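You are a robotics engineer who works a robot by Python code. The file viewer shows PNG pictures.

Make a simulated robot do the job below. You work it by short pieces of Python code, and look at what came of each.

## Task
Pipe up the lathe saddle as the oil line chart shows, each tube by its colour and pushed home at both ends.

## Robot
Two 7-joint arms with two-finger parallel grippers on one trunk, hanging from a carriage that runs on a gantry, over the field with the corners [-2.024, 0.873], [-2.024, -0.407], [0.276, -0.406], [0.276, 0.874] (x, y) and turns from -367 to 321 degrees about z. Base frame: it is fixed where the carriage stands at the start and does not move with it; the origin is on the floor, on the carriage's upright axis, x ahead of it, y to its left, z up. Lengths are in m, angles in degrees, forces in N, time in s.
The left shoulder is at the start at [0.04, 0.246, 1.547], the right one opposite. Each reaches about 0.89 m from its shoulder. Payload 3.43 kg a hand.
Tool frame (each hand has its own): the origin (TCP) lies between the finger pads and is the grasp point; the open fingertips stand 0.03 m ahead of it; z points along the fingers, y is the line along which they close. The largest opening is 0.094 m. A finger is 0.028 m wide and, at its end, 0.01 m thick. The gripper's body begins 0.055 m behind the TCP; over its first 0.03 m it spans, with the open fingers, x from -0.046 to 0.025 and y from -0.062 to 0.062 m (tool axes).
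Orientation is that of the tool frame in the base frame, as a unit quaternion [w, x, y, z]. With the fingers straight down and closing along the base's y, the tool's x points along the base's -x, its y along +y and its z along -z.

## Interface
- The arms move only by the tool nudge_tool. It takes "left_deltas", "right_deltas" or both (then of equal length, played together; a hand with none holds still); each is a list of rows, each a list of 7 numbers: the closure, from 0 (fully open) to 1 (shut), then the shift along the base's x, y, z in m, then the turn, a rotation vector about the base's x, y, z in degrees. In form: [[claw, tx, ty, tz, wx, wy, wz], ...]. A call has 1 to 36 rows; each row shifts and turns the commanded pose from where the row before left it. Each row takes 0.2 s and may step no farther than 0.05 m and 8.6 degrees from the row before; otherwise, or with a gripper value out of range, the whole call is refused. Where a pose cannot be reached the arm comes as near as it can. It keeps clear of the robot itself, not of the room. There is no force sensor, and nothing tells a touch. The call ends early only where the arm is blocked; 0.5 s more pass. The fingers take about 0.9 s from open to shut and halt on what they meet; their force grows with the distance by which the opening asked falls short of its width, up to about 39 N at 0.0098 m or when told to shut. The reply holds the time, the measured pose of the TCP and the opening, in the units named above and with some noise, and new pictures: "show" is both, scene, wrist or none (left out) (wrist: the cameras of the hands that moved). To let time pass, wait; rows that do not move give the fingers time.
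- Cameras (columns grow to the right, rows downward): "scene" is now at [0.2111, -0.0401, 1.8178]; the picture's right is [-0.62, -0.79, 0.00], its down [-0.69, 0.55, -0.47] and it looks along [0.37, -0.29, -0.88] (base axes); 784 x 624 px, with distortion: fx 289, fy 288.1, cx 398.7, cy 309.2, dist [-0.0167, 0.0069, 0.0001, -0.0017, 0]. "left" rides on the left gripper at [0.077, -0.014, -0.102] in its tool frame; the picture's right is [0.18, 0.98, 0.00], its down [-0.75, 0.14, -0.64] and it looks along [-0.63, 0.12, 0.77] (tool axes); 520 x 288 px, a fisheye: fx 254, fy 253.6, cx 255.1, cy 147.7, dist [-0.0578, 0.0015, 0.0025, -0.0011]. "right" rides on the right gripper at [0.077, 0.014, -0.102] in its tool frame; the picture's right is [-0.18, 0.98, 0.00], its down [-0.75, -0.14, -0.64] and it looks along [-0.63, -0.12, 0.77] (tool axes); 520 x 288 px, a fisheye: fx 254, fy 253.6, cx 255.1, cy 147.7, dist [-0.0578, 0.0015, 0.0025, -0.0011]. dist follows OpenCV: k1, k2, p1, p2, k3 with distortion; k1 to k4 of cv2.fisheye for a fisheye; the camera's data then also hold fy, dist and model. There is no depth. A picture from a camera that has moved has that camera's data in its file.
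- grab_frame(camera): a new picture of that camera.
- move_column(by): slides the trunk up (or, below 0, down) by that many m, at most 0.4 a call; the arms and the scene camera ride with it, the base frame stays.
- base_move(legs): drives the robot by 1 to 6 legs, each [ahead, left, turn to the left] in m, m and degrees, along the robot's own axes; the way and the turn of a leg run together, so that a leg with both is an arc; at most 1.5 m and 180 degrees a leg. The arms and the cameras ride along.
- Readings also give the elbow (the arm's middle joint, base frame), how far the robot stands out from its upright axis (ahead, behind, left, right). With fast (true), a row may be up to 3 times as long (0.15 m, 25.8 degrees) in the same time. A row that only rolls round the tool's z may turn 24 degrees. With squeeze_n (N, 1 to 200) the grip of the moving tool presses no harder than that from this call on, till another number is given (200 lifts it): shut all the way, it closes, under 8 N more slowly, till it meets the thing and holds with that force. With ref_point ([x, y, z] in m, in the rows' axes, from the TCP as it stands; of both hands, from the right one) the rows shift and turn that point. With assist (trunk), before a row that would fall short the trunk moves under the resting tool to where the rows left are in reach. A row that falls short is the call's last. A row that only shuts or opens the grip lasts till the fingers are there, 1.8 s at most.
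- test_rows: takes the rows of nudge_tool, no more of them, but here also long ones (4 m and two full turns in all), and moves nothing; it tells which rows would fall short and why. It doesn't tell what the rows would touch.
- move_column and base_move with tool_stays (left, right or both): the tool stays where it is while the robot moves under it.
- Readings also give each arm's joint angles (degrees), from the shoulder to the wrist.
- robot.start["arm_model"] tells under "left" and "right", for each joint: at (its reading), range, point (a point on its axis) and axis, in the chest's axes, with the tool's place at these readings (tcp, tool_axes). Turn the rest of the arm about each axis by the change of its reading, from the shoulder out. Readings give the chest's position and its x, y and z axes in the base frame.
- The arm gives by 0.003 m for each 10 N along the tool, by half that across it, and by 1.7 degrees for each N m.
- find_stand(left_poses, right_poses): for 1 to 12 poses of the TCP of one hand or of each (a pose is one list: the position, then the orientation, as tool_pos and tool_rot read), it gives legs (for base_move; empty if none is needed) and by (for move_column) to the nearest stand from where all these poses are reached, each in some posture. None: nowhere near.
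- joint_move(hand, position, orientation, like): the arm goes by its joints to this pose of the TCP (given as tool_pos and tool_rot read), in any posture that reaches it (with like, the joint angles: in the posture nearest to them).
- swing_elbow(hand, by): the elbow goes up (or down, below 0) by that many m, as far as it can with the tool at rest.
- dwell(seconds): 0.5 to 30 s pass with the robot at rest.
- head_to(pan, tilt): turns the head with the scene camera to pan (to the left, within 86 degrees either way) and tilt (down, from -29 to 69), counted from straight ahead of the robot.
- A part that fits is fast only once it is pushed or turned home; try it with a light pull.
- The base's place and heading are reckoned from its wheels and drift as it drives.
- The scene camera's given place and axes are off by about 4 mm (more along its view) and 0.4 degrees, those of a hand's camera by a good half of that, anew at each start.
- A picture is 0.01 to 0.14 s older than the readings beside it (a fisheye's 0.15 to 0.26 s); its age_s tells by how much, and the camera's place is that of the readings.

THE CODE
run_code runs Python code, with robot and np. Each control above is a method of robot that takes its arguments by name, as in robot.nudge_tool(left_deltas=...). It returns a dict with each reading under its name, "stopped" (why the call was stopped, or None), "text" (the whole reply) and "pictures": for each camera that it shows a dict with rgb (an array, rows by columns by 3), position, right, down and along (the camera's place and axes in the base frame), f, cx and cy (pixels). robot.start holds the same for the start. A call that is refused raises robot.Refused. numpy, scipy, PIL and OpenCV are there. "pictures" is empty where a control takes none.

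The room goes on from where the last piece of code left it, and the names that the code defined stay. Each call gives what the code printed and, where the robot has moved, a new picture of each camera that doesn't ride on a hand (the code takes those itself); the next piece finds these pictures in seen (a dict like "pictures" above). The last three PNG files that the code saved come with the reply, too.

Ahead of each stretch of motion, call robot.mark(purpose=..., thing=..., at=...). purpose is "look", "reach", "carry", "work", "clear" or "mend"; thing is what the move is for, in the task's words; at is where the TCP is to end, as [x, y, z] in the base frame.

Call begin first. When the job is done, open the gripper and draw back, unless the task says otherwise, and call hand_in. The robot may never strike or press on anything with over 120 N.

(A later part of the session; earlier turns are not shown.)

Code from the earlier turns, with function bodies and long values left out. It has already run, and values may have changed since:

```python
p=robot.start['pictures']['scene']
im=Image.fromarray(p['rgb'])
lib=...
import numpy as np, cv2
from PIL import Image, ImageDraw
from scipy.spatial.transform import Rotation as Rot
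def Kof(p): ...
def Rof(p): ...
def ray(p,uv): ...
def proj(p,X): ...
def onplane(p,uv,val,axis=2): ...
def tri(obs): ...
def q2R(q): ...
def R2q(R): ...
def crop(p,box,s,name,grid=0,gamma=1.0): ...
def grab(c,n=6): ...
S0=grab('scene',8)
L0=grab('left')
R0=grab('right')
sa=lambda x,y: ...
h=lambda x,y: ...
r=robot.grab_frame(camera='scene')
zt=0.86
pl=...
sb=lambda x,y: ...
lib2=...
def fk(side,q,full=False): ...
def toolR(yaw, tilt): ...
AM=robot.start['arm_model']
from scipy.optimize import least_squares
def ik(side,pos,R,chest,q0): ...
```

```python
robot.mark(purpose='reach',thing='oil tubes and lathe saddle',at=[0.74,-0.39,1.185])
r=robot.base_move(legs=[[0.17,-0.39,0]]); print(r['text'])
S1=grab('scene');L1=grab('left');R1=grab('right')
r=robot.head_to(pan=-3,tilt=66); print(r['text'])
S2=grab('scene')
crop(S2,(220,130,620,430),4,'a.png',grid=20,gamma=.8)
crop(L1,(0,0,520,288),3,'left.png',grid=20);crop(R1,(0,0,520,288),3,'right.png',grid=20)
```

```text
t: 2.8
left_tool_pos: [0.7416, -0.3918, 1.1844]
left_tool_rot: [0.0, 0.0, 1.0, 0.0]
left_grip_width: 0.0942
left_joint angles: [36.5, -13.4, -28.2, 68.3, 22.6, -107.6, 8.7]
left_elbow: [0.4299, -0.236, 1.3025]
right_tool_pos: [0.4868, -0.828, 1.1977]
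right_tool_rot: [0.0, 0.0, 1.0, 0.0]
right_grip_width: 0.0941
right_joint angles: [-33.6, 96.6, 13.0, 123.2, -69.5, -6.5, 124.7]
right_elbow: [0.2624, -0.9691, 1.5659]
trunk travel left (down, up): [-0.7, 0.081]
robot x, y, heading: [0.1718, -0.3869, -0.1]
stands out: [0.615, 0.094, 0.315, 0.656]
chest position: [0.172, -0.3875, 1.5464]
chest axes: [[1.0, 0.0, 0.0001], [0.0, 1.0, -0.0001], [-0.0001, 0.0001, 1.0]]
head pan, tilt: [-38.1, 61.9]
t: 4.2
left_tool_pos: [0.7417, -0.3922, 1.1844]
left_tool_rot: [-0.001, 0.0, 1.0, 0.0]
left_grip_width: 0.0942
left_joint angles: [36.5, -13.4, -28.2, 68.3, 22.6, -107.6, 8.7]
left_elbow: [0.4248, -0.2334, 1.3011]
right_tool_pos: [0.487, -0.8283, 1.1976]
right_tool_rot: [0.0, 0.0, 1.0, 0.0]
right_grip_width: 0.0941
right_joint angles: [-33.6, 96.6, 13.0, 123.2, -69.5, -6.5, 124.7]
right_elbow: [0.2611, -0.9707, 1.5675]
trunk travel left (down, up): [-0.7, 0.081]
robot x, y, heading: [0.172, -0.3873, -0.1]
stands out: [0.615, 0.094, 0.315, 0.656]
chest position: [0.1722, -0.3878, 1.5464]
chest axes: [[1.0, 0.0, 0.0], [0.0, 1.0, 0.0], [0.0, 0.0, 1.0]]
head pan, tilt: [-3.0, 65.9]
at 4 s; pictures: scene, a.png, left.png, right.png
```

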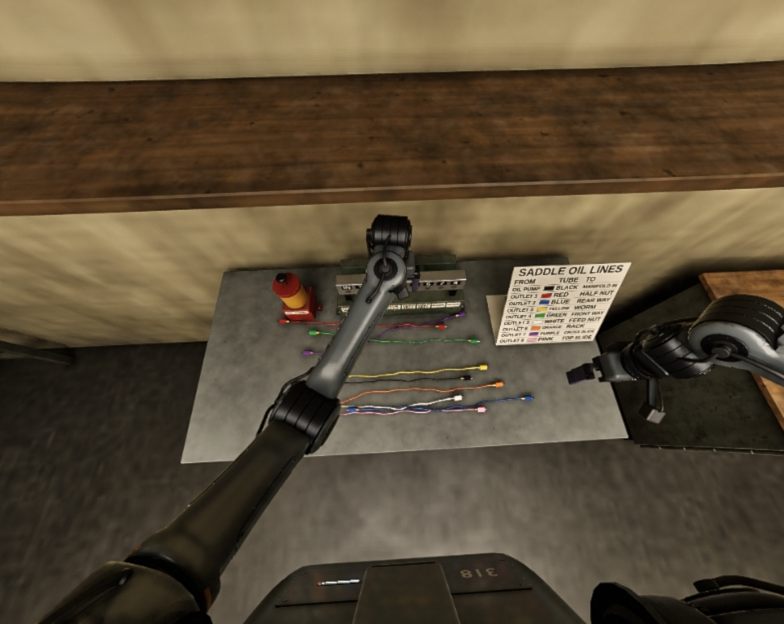

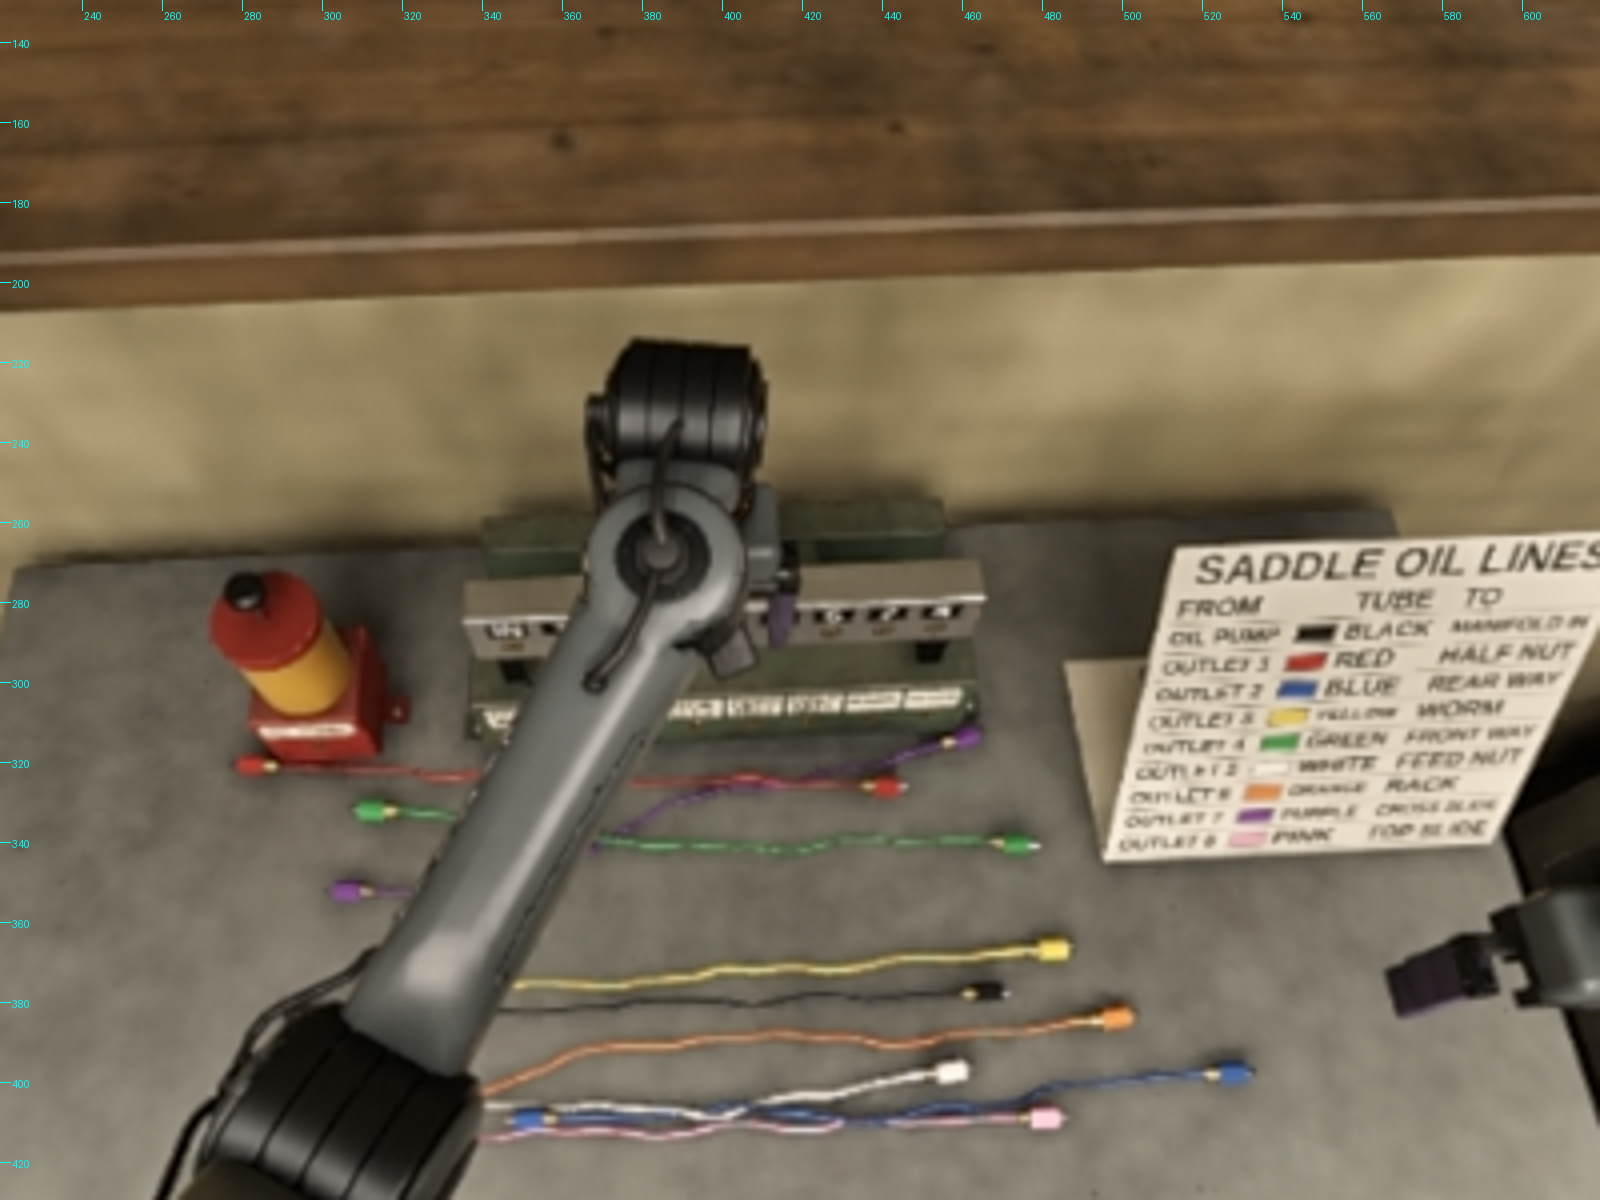

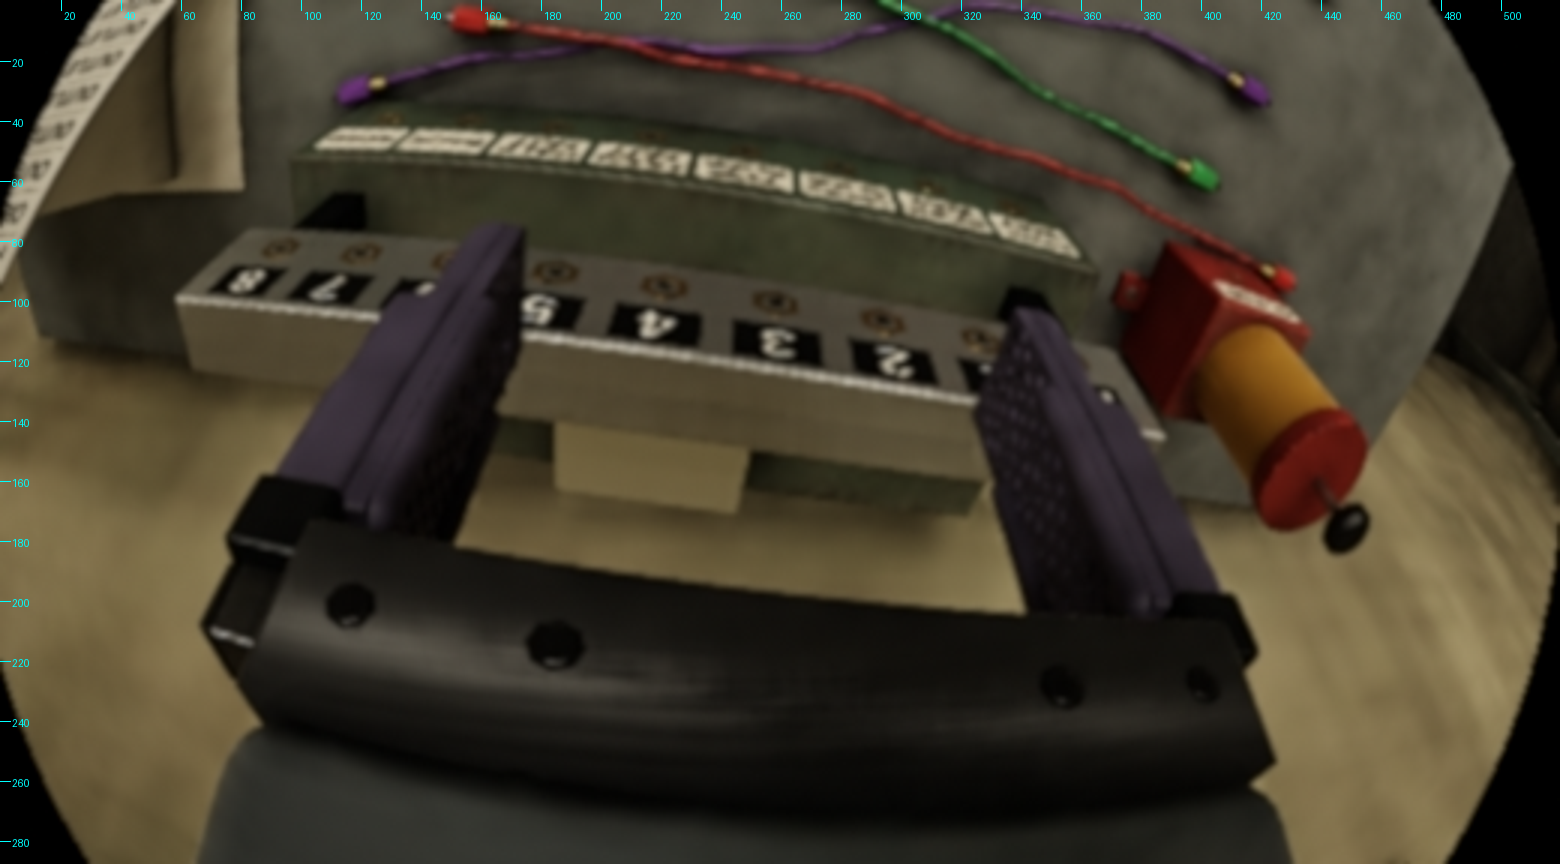

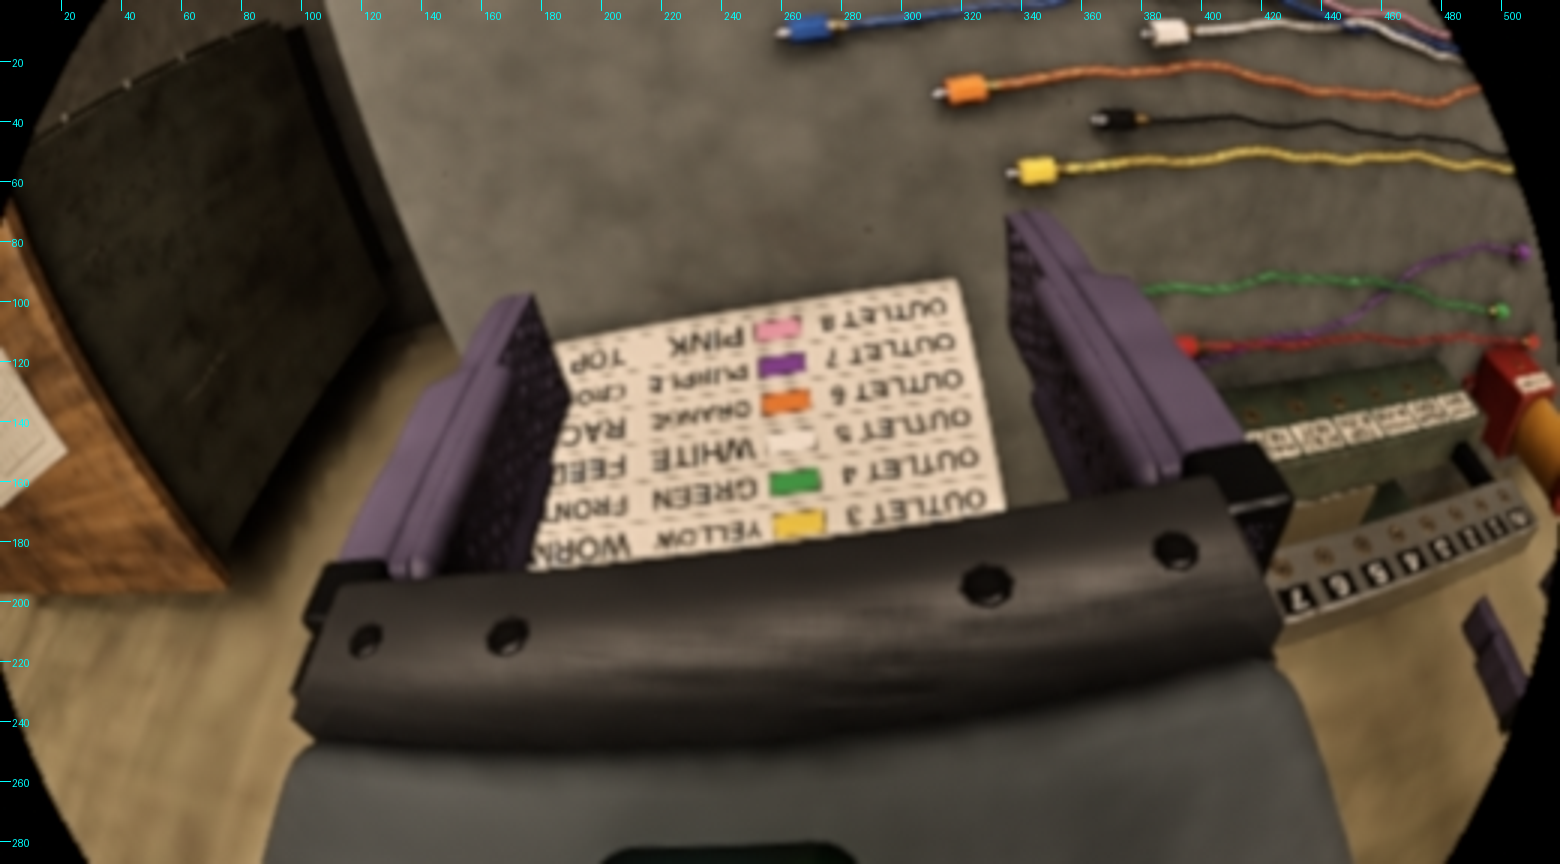

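```python
lib3=r'''
from scipy.spatial.transform import Slerp
from scipy.interpolate import PchipInterpolator
CMD={}; CLAW={'left':0.,'right':0.}; LAST={}
def upd(r):
    global ST
    for k,v in r.items():
        if k not in('pictures',): LAST[k]=v
def meas(side): return np.array(LAST[side+'_tool_pos'],float),q2R(LAST[side+'_tool_rot'])
def sync(side): CMD[side]=meas(side)
def claw_of(w): return float(np.clip(1-w/0.0942,0,1))
def plan(side,wps,step=0.04,rstep=7.5,n=None,ease=True):
    # wps: list of (pos,R,claw); smooth path through them from the commanded pose
    P=[CMD[side][0]];Rs=[CMD[side][1]];C=[CLAW[side]]
    for w in wps:
        P.append(np.array(w[0],float) if w[0] is not None else P[-1]);Rs.append(w[1] if w[1] is not None else Rs[-1]);C.append(w[2] if len(w)>2 and w[2] is not None else C[-1])
    s=[0]
    for i in range(1,len(P)):
        s.append(s[-1]+max(np.linalg.norm(P[i]-P[i-1])/step,np.degrees(Rot.from_matrix(Rs[i]@Rs[i-1].T).magnitude())/rstep,0.3))
    s=np.array(s); fp=PchipInterpolator(s,np.array(P)) ; sl=Slerp(s,Rot.from_matrix(np.array(Rs)))
    N=n or max(1,int(np.ceil(s[-1]*(1.12 if ease else 1)-1e-6)))
    while True:
        u=np.linspace(0,1,N+1)
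        if ease and N>=4:
            w=np.ones(N);w[0]=.55;w[-1]=.45;u=np.r_[0,np.cumsum(w)]/w.sum()
        t=np.clip(u*s[-1],0,s[-1]);p=fp(t);R=sl(t);c=np.interp(t,s,C)
        rows=[[float(c[i+1]),*map(float,p[i+1]-p[i]),*map(float,np.degrees((R[i+1]*R[i].inv()).as_rotvec()))] for i in range(N)]
        A=np.array(rows)
        if np.linalg.norm(A[:,1:4],axis=1).max()<=0.0495 and np.linalg.norm(A[:,4:],axis=1).max()<=8.5: break
        N+=1
    return rows,(P[-1],Rs[-1]),C[-1]
def report(r,sides=('left','right')):
    for s in sides:
        p,R=meas(s)
        print(s,'t',r['t'],'pos',p,'err mm',np.round((p-CMD[s][0])*1000,1),'rot',np.round(np.degrees(Rot.from_matrix(R@CMD[s][1].T).as_rotvec()),2),'w',r[s+'_grip_width'],'q',r[s+'_joint angles'])
    if r['stopped']: print('STOPPED',r['stopped'])
def go(left=None,right=None,test=False,quiet=False,kw={},**k):
    W={s:w for s,w in(('left',left),('right',right)) if w is not None}
    pl={s:plan(s,w,**k) for s,w in W.items()}
    if len(pl)==2:
        while len(pl['left'][0])!=len(pl['right'][0]):
            n=max(len(v[0]) for v in pl.values()); k2=dict(k);k2['n']=n
            pl={s:plan(s,w,**k2) for s,w in W.items()}
    N=len(list(pl.values())[0][0])
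    if test:
        print(N,'rows:',robot.test_rows(**{s+'_deltas':v[0][:36] for s,v in pl.items()})['text']); return
    for i in range(0,N,36):
        r=robot.nudge_tool(**{s+'_deltas':v[0][i:i+36] for s,v in pl.items()},**kw); upd(r)
        if r['stopped']: break
    for s,v in pl.items(): CMD[s]=v[1];CLAW[s]=v[2]
    if not quiet or r['stopped']: report(r,list(W))
    if r['stopped']:
        print(r['text'])
        for s in W: sync(s)
        raise RuntimeError('stopped')
    return r
VIEWS={}
def shot(c,name=None,n=5):
    p=grab(c,n); p['cam']=c
    if c!='scene': p['tool']=meas(c); p['cmd']=CMD[c]; p['w']=LAST[c+'_grip_width']
    if name: VIEWS[name]=p
    return p
def up(p,name,s=3,box=(0,0,520,288),gamma=.8,pts=None,grid=20):
    # picture turned upright (180 deg), labels give raw pixel coordinates
    rgb=255*(np.clip(p['rgb'],0,255)/255.)**gamma
    im=Image.fromarray(rgb.astype(np.uint8)).crop(box); im=im.resize((im.width*s,im.height*s),Image.BICUBIC).rotate(180)
    d=ImageDraw.Draw(im); X=lambda u:im.width-(u-box[0]+.5)*s; Y=lambda v:im.height-(v-box[1]+.5)*s
    for u in range((box[0]//grid+1)*grid,box[2],grid): d.line([(X(u),0),(X(u),10)],fill=(0,255,255)); d.text((X(u)+2,10),str(u),fill=(0,255,255))
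    for v in range((box[1]//grid+1)*grid,box[3],grid): d.line([(0,Y(v)),(10,Y(v))],fill=(0,255,255)); d.text((12,Y(v)-4),str(v),fill=(0,255,255))
    if pts is not None:
        for u,v in pts: d.ellipse([X(u)-2,Y(v)-2,X(u)+2,Y(v)+2],fill=(0,255,255))
    if name: im.save(name)
    return im
'''
exec(lib3); open('lib3.py','w').write(lib3)
upd(r); sync('left'); sync('right')
L1['cam']='left';L1['tool']=meas('left');R1['cam']='right';R1['tool']=meas('right')
VIEWS.update(L1=L1,R1=R1)
wl=[((0.69,-0.41,1.12),toolR(0,12),0.),((0.66,-0.425,0.975),toolR(0,22),0.)]
go(left=wl,test=True)
wr=[((0.54,-0.70,1.06),toolR(0,25),0.)]
go(right=wr,test=True)
print(robot.test_rows(right_deltas=plan('right',[((0.52,-0.72,1.1),toolR(-30,25),0.),((0.6,-0.64,.93),toolR(-90,30),0.)])[0])['text'])
```

```text
7 rows: every row is in reach
6 rows: right hand would fall short: row 5, 6 (row 5: joint 1 at its end (1 is at the shoulder); short by 0.038 m and 5.0 degrees; another posture of the arm reaches the last pose; with assist the robot looks for a place from which the rows are in reach)
right hand would fall short: row 5, 6, 7, 8, 9, 10, 11, 12, 13, 14, 15 (row 5: joint 1, 7 at its end (1 is at the shoulder); short by 0.009 m and 2.0 degrees; another posture of the arm reaches the last pose; with assist the robot looks for a place from which the rows are in reach)
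at 4 s; pictures: scene
```

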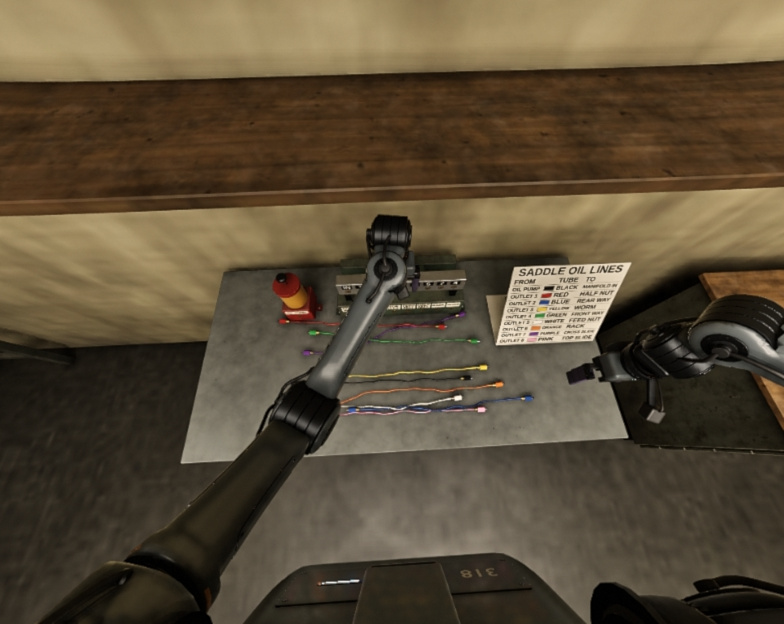

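```python
robot.mark(purpose='look',thing='saddle port labels',at=[0.66,-0.425,0.975])
go(left=[((0.66,-0.425,1.085),toolR(0,22),0.)])
L2=shot('left','L2')
r=robot.move_column(by=-0.11); upd(r); sync('left'); sync('right'); report(r); print(r['chest position'])
L3=shot('left','L3'); R3=shot('right','R3'); S3=shot('scene','S3')
up(L2,'a.png');up(L3,'b.png');up(R3,'c.png')
```

```text
left t 5.5 pos [ 0.6578 -0.4233  1.0849] err mm [-2.2  1.7 -0.1] rot [ 0.02 -0.15 -0.11] w 0.0942 q [18.7, -1.0, -52.4, 85.8, 30.8, -83.6, 21.5]
left t 7.4 pos [ 0.6576 -0.4244  0.9745] err mm [0. 0. 0.] rot [0. 0. 0.] w 0.0942 q [18.7, -1.0, -52.5, 85.7, 31.1, -83.6, 21.4]
right t 7.4 pos [ 0.4881 -0.8276  1.0886] err mm [0. 0. 0.] rot [0. 0. 0.] w 0.0941 q [-33.8, 96.7, 13.0, 123.1, -69.2, -6.5, 124.6]
[0.1712, -0.3879, 1.4378]
at 7 s; pictures: scene, a.png, b.png, c.png
```

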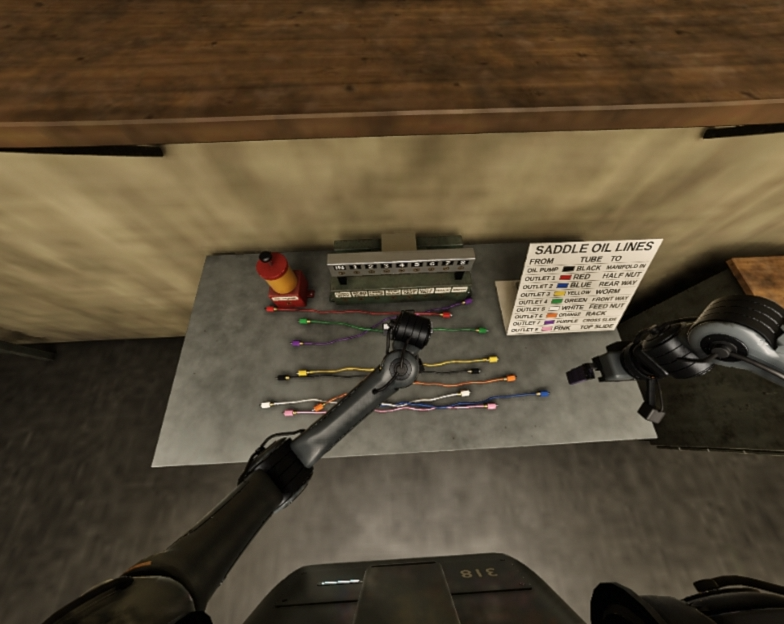

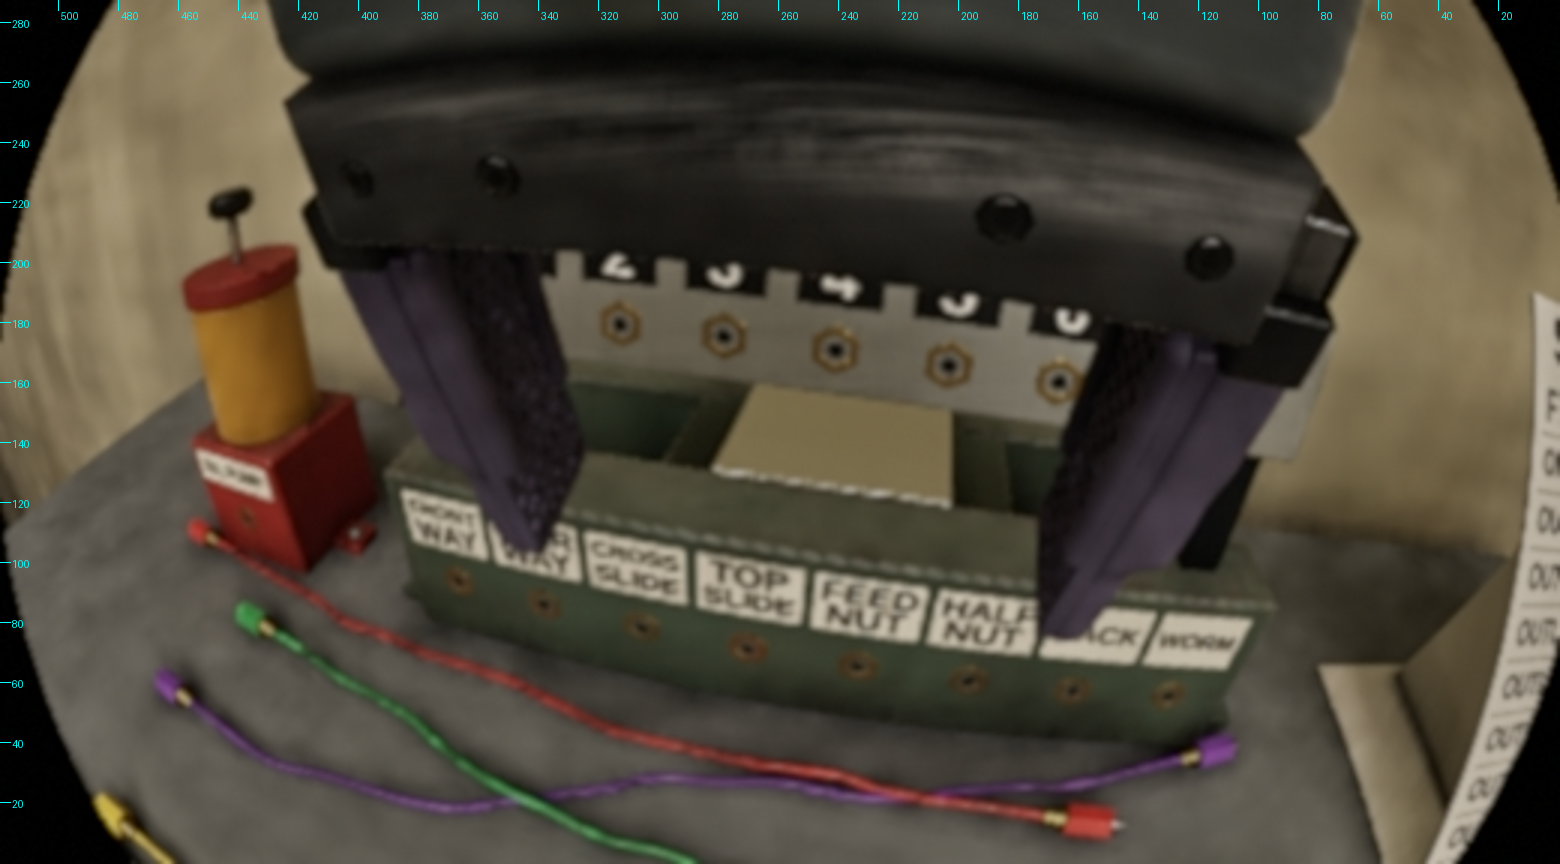

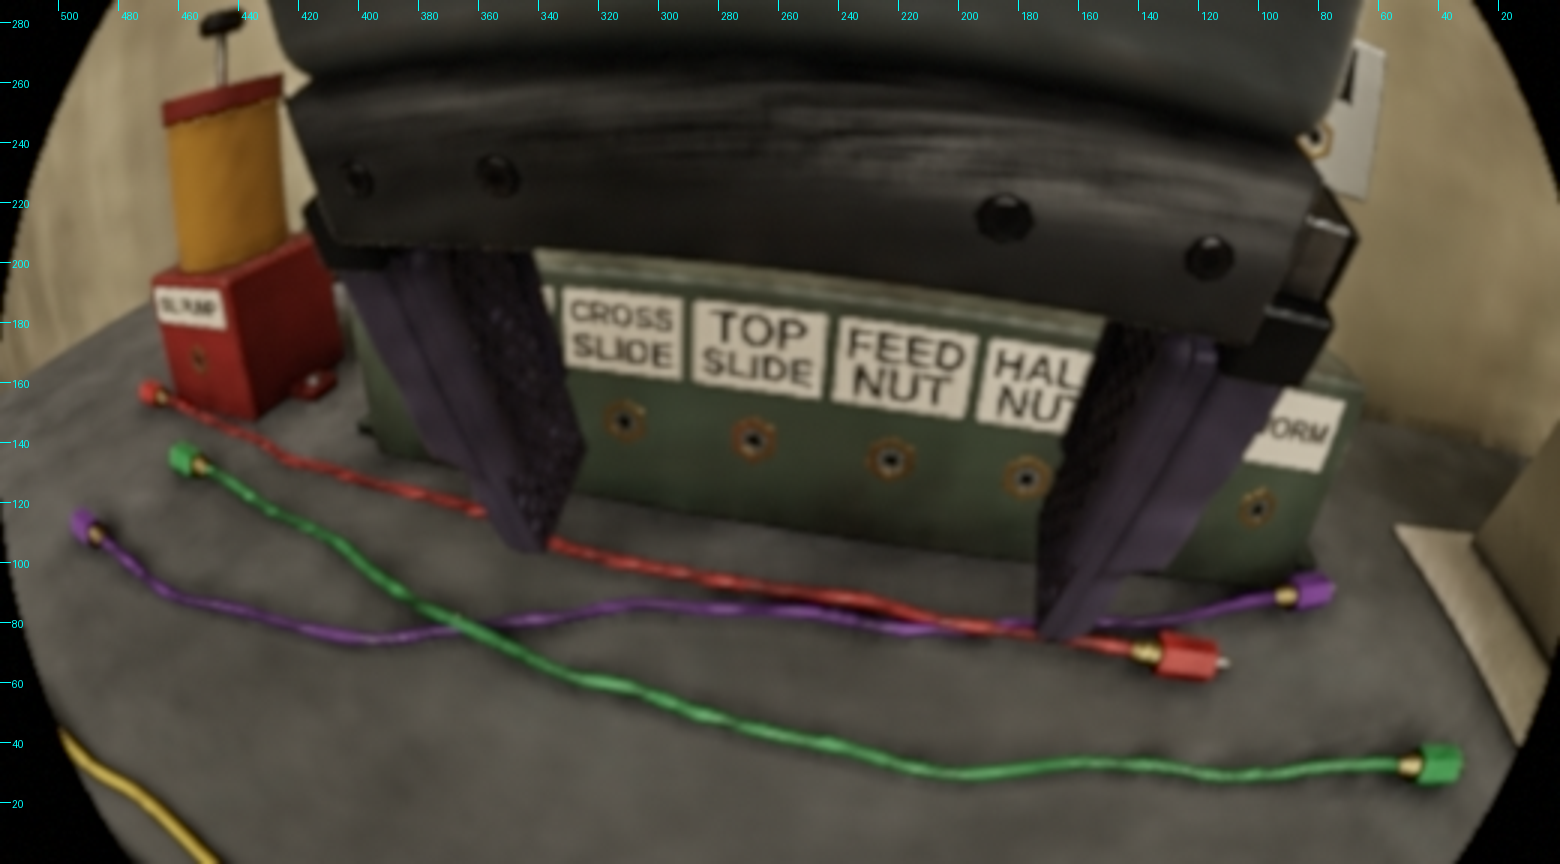

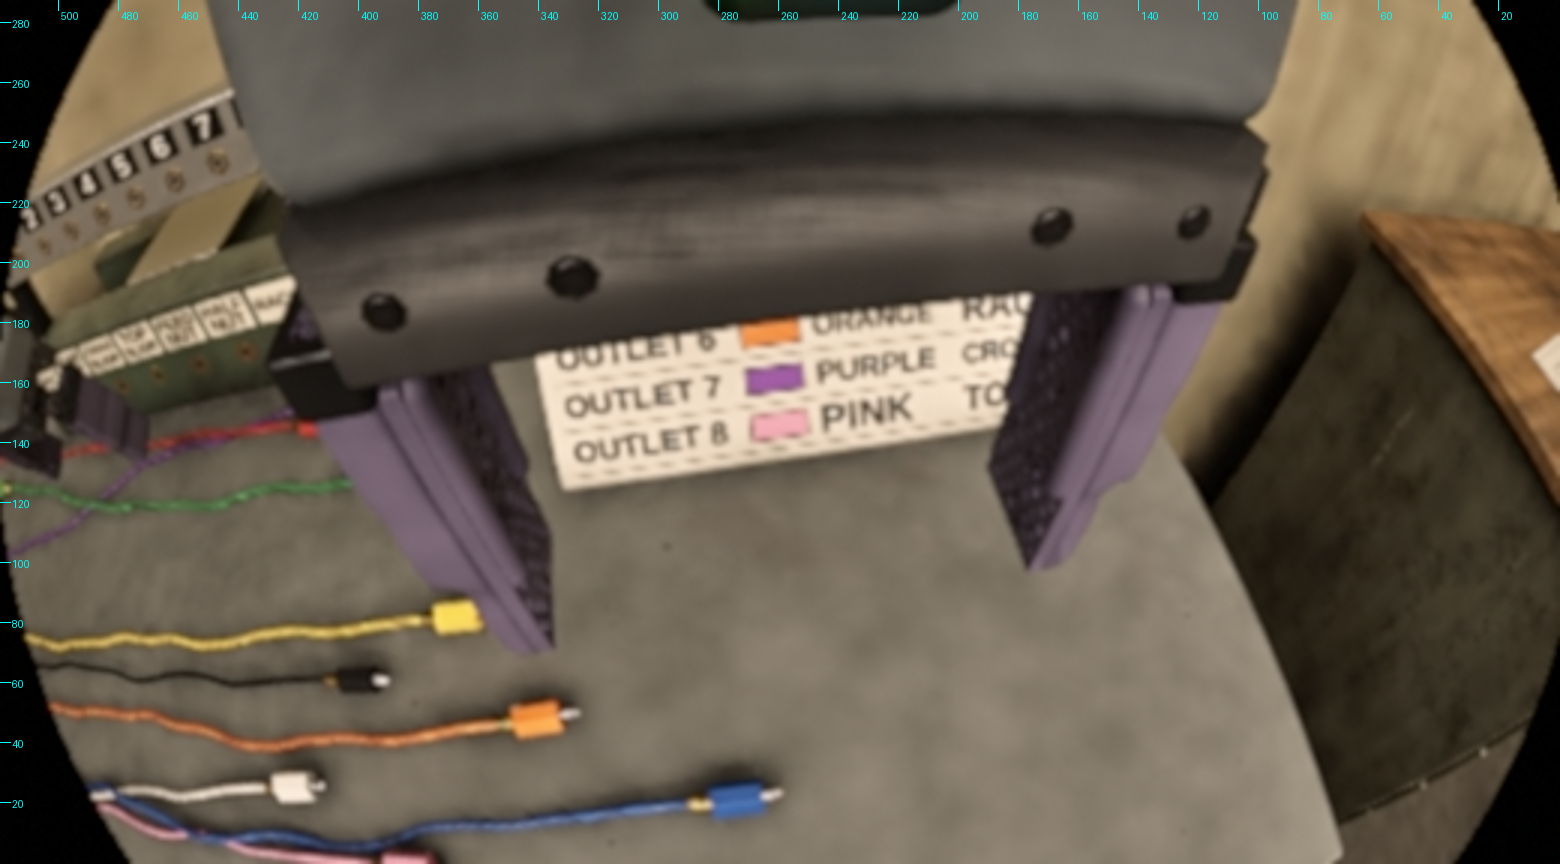

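```python
def rect(p,c,ax1,ax2,hw1,hw2,res=0.00025):
    a=np.arange(-hw1,hw1+1e-9,res);b=np.arange(-hw2,hw2+1e-9,res);A,B=np.meshgrid(a,b)
    X=np.array(c)+A[...,None]*np.array(ax1)+B[...,None]*np.array(ax2)
    uv=proj(p,X.reshape(-1,3)).reshape(len(b),len(a),2).astype(np.float32)
    return cv2.remap(p['rgb'].astype(np.float32),uv[...,0],uv[...,1],cv2.INTER_CUBIC)
def sv(a,name,gamma=.7,s=1):
    a=255*(np.clip(a,0,255)/255.)**gamma; im=Image.fromarray(a.astype(np.uint8))
    if s!=1: im=im.resize((int(im.width*s),int(im.height*s)),Image.BICUBIC)
    im.save(name)
hu=lambda x,y:(520-x/3-.5,288-y/3-.5)
print('S2',tri([(L2,hu(641,626)),(L3,hu(625,422))]))
print('S3',tri([(L2,hu(748,647)),(L3,hu(754,439))]))
print('S4',tri([(L2,hu(858,665)),(L3,hu(891,460))]))
print('S5',tri([(L2,hu(969,679)),(L3,hu(1027,479))]))
print('S7',tri([(L2,hu(1169,695)),(L3,hu(1258,508))]))
print('P',tri([(L2,hu(247,516)),(L3,hu(198,358)),(L0,h(603,390))]))
for k,a,b in [(2,(620,324),(884,320)),(3,(724,335),(775,302)),(4,(835,350),(664,286)),(5,(949,365),(556,272))]: print('M',k,tri([(L2,hu(*a)),(L1,h(*b))]))
rows_=[rect(p,(0.792,-0.425,0.905),(0,-1,0),(0,0,-1),0.2,0.035) for p in (L1,L2,L3)]+[rect(p,(0.792,-0.425,1.05),(0,-1,0),(0,0,-1),0.2,0.03) for p in (L1,L2)]
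sv(np.vstack(rows_),'a.png')
up(L3,'b.png',s=12,box=(20,20,150,110),grid=10)
up(R3,'c.png',s=10,box=(250,0,410,95),grid=10)
```

```text
S2 (array([ 0.794 , -0.3392,  0.8954]), [array([ 0.6, -0. ]), array([-0.7,  0. ])])
S3 (array([ 0.7928, -0.392 ,  0.8971]), [array([0.6, 0. ]), array([-0.8, -0. ])])
S4 (array([ 0.7947, -0.4439,  0.8953]), [array([0.3, 0.1]), array([-0.4, -0.1])])
S5 (array([ 0.7954, -0.4969,  0.8948]), [array([0.2, 0.1]), array([-0.3, -0.1])])
S7 (array([ 0.793 , -0.601 ,  0.8967]), [array([0.2, 0.1]), array([-0.2, -0.1])])
P (array([ 0.7838, -0.0695,  0.9006]), [array([ 0.4, -0.7]), array([-0.7,  1.1]), array([ 0.2, -0.3])])
M 2 (array([ 0.7939, -0.3385,  1.0485]), [array([-0.5, -0. ]), array([ 0.5, -0. ])])
M 3 (array([ 0.7941, -0.3788,  1.0489]), [array([-0.6, -0. ]), array([ 0.6, -0. ])])
M 4 (array([ 0.7949, -0.4188,  1.0483]), [array([-0.5,  0. ]), array([ 0.5, -0. ])])
M 5 (array([ 0.7949, -0.4589,  1.0485]), [array([-0.,  0.]), array([0., 0.])])
at 7 s; pictures: a.png, b.png, c.png
```

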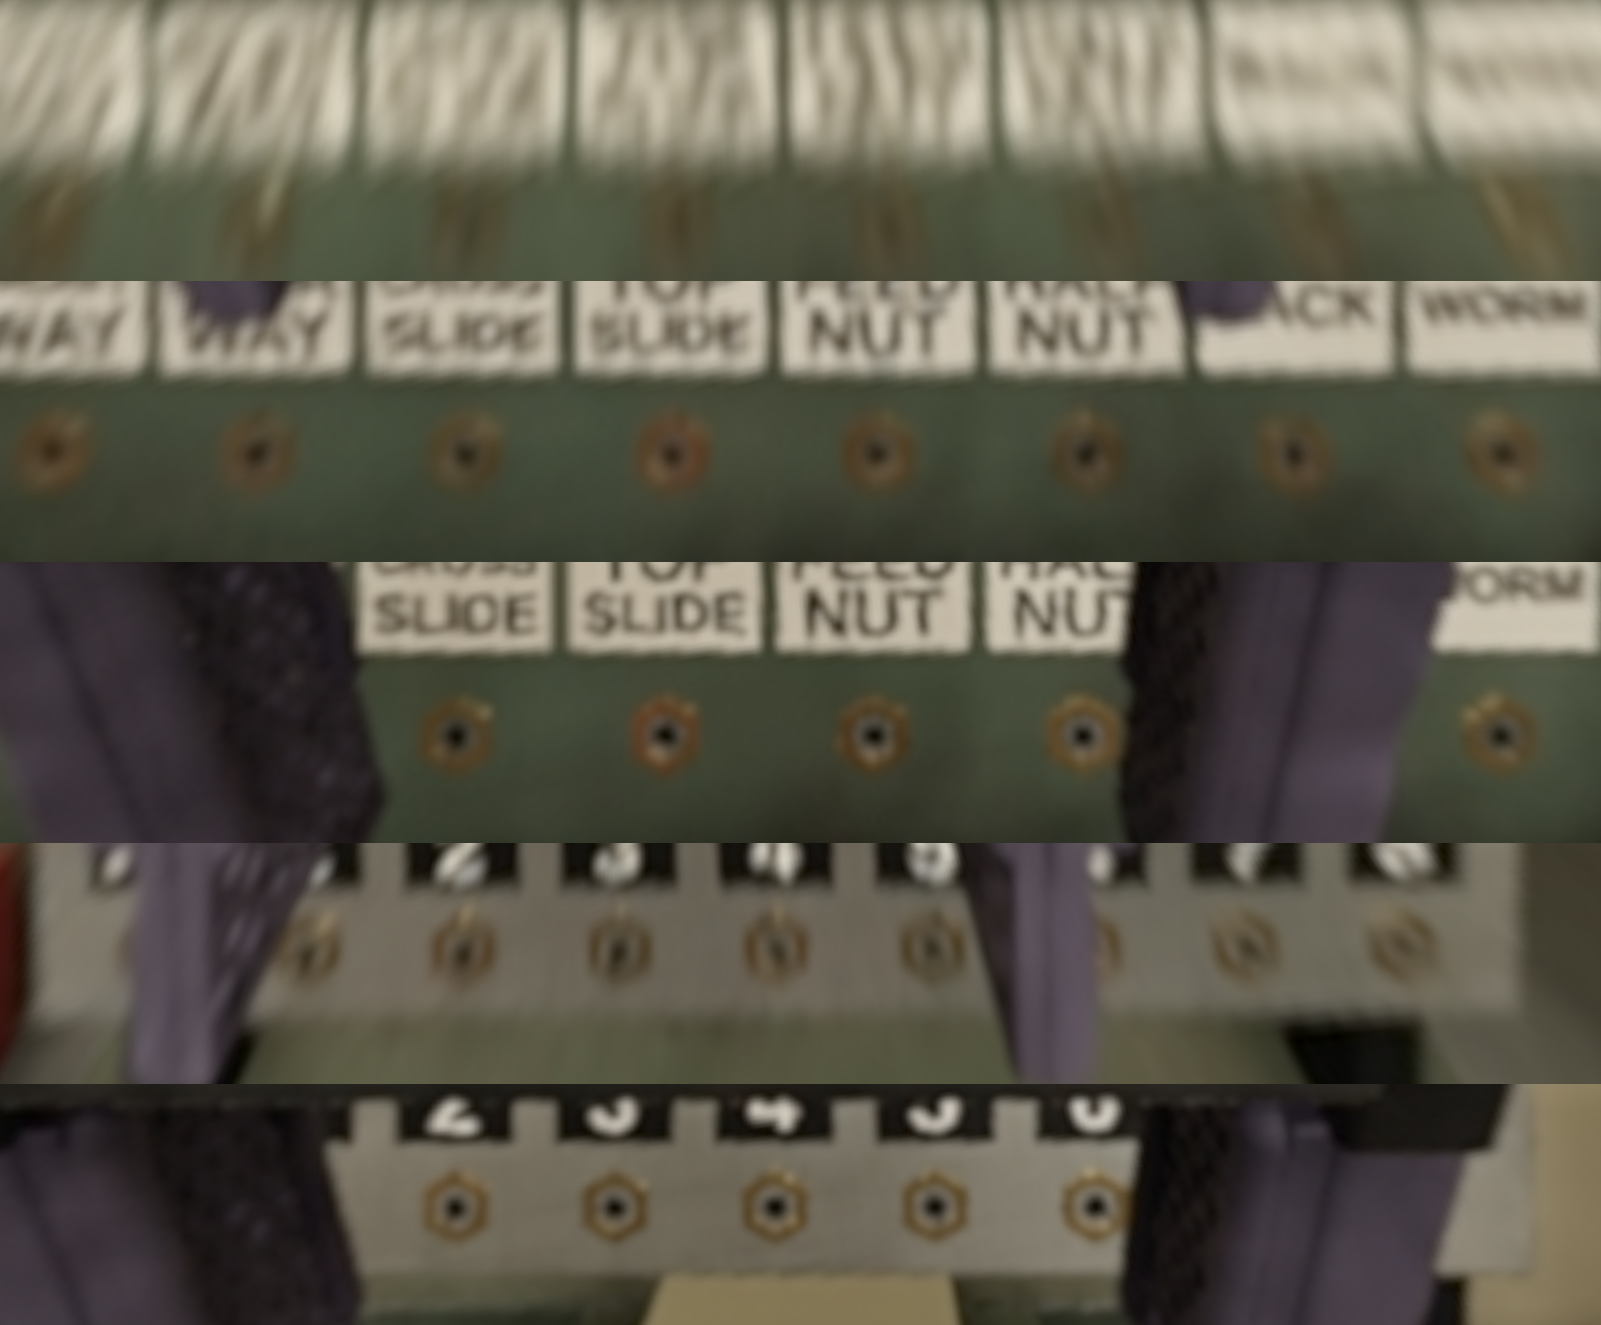

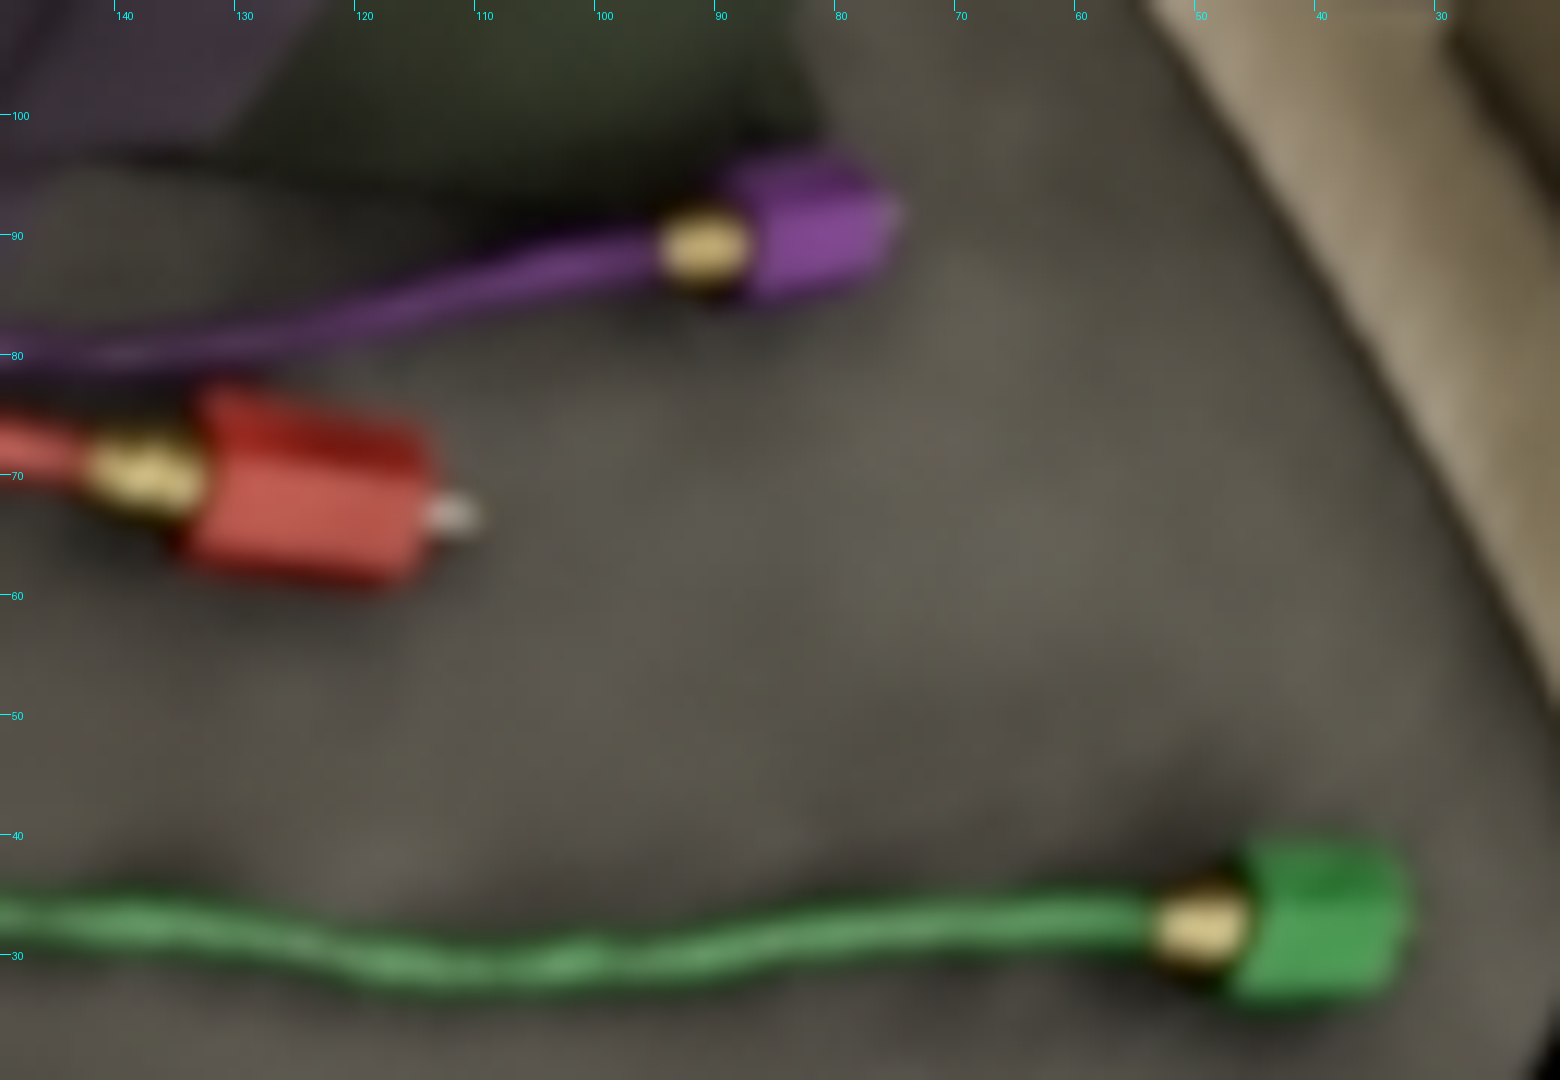

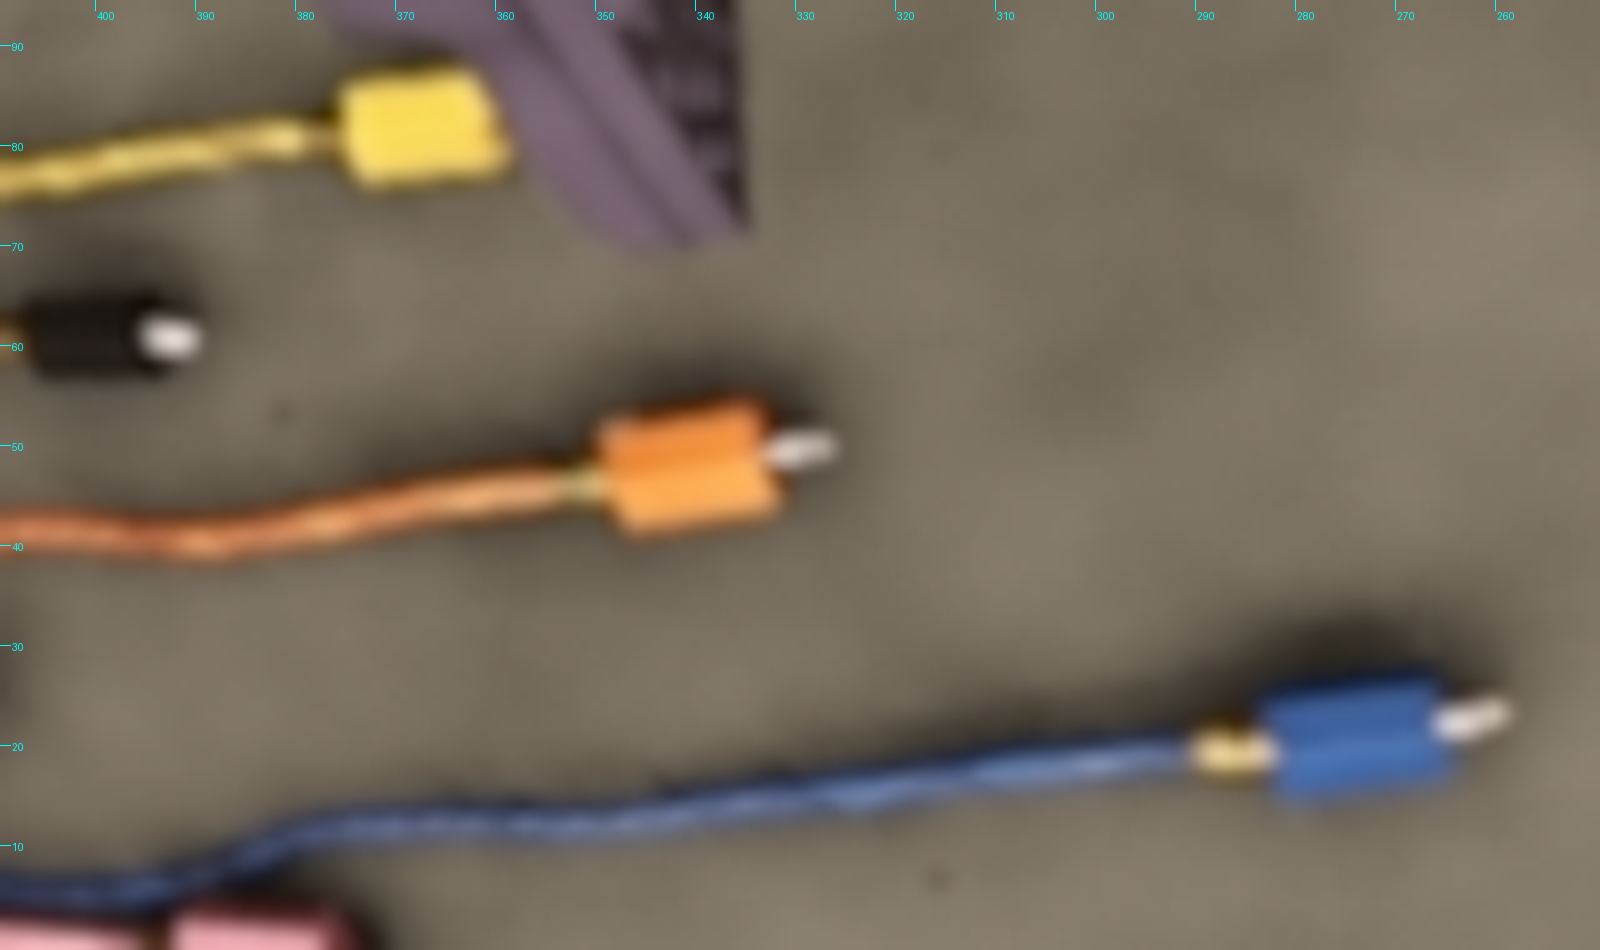

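```python
ps=[robot.grab_frame(camera='left') for i in range(8)]
print(ps[0].keys())
for q in ps: print(q['pictures']['left']['position'],q['pictures']['left']['along'],q['pictures']['left']['age_s'])
for n in ['L1','L2','L3','R1','R3']:
    p=VIEWS[n];t,R=p['tool'];print(n,R.T@(p['position']-t),(Rof(p)@R).ravel())
print(np.abs(ps[0]['pictures']['left']['rgb'].astype(float)-ps[1]['pictures']['left']['rgb']).mean())
# plug size from plane rectification
def top(p,c,hx,hy,z=0.868,res=0.00025): return rect(p,(c[0],c[1],z),(0,-1,0),(-1,0,0),hy,hx,res)
print(tri([(L3,(123.5,68.5)),(L2,hu(1090,821)),(L1,h(470,18))]))
print(tri([(L3,(137.5,70)),(L2,hu(1055,818)),(L1,h(497,23))]))
print(tri([(R3,(341,47.7)),(R1,h(966,90))]),tri([(R3,(274,21)),(R1,h(810,28))]))
cb=onplane(R3,(274,21),.868);co=onplane(R3,(341,47.7),.868);cr=onplane(L3,(123.5,68.5),.868);print(cb,co,cr)
sv(np.vstack([np.hstack([top(p,c,.025,.04) for p,c in z]) for z in ([(R3,cb),(R1,cb),(L3,cr)],[(R3,co),(R1,co),(L2,cr)])]),'a.png',s=1.6)
sv(top(S3,(0.62,-0.42),.24,.45,res=0.0006),'b.png')
sv(top(R0,(0.5,-0.4),.1,.45,res=0.0006),'c.png')
```

```text
dict_keys(['stopped', 'text', 'taken', 'pictures'])
[ 0.5471 -0.4387  1.0407] [ 0.8732  0.1179 -0.4728] 0.176
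[ 0.5471 -0.4387  1.0407] [ 0.8732  0.1179 -0.4728] 0.176
[ 0.5471 -0.4387  1.0407] [ 0.8732  0.1179 -0.4728] 0.176
[ 0.5471 -0.4387  1.0407] [ 0.8732  0.1179 -0.4728] 0.176
[ 0.5471 -0.4387  1.0407] [ 0.8732  0.1179 -0.4728] 0.176
[ 0.5471 -0.4387  1.0407] [ 0.8732  0.1179 -0.4728] 0.176
[ 0.5471 -0.4387  1.0407] [ 0.8732  0.1179 -0.4728] 0.176
[ 0.5471 -0.4387  1.0407] [ 0.8732  0.1179 -0.4728] 0.176
L1 [ 0.0776 -0.0146 -0.1016] [ 0.1841  0.9829  0.001  -0.7521  0.1415 -0.6437 -0.6328  0.1178  0.7653]
L2 [ 0.0766 -0.0153 -0.1037] [ 0.1841  0.9829 -0.0002 -0.7539  0.141  -0.6416 -0.6306  0.1183  0.767 ]
L3 [ 0.0774 -0.0143 -0.103 ] [ 0.1821  0.9833 -0.0014 -0.7545  0.1388 -0.6415 -0.6305  0.1179  0.7671]
R1 [ 0.0773  0.0147 -0.1028] [-0.1862  0.9825 -0.0008 -0.7527 -0.1431 -0.6426 -0.6315 -0.1191  0.7662]
R3 [ 0.0785  0.013  -0.1023] [-0.1832  0.9831 -0.002  -0.7531 -0.1417 -0.6425 -0.6319 -0.1162  0.7663]
6.109074519230769
(array([ 0.7332, -0.5622,  0.868 ]), [array([-1.1,  0.6]), array([ 0.1, -0.7]), array([0.6, 0.4])])
(array([ 0.7361, -0.5458,  0.866 ]), [array([-1. ,  0.4]), array([-0. , -0.5]), array([0.6, 0.3])])
(array([ 0.5237, -0.7161,  0.8663]), [array([-0.2,  0.2]), array([ 0.1, -0.1])]) (array([ 0.4731, -0.8017,  0.8768]), [array([ 0.4, -0.1]), array([-0.3,  0.1])])
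[ 0.475  -0.8019  0.868 ] [ 0.5228 -0.7163  0.868 ] [ 0.7322 -0.5605  0.868 ]
at 7 s; pictures: a.png, b.png, c.png
```

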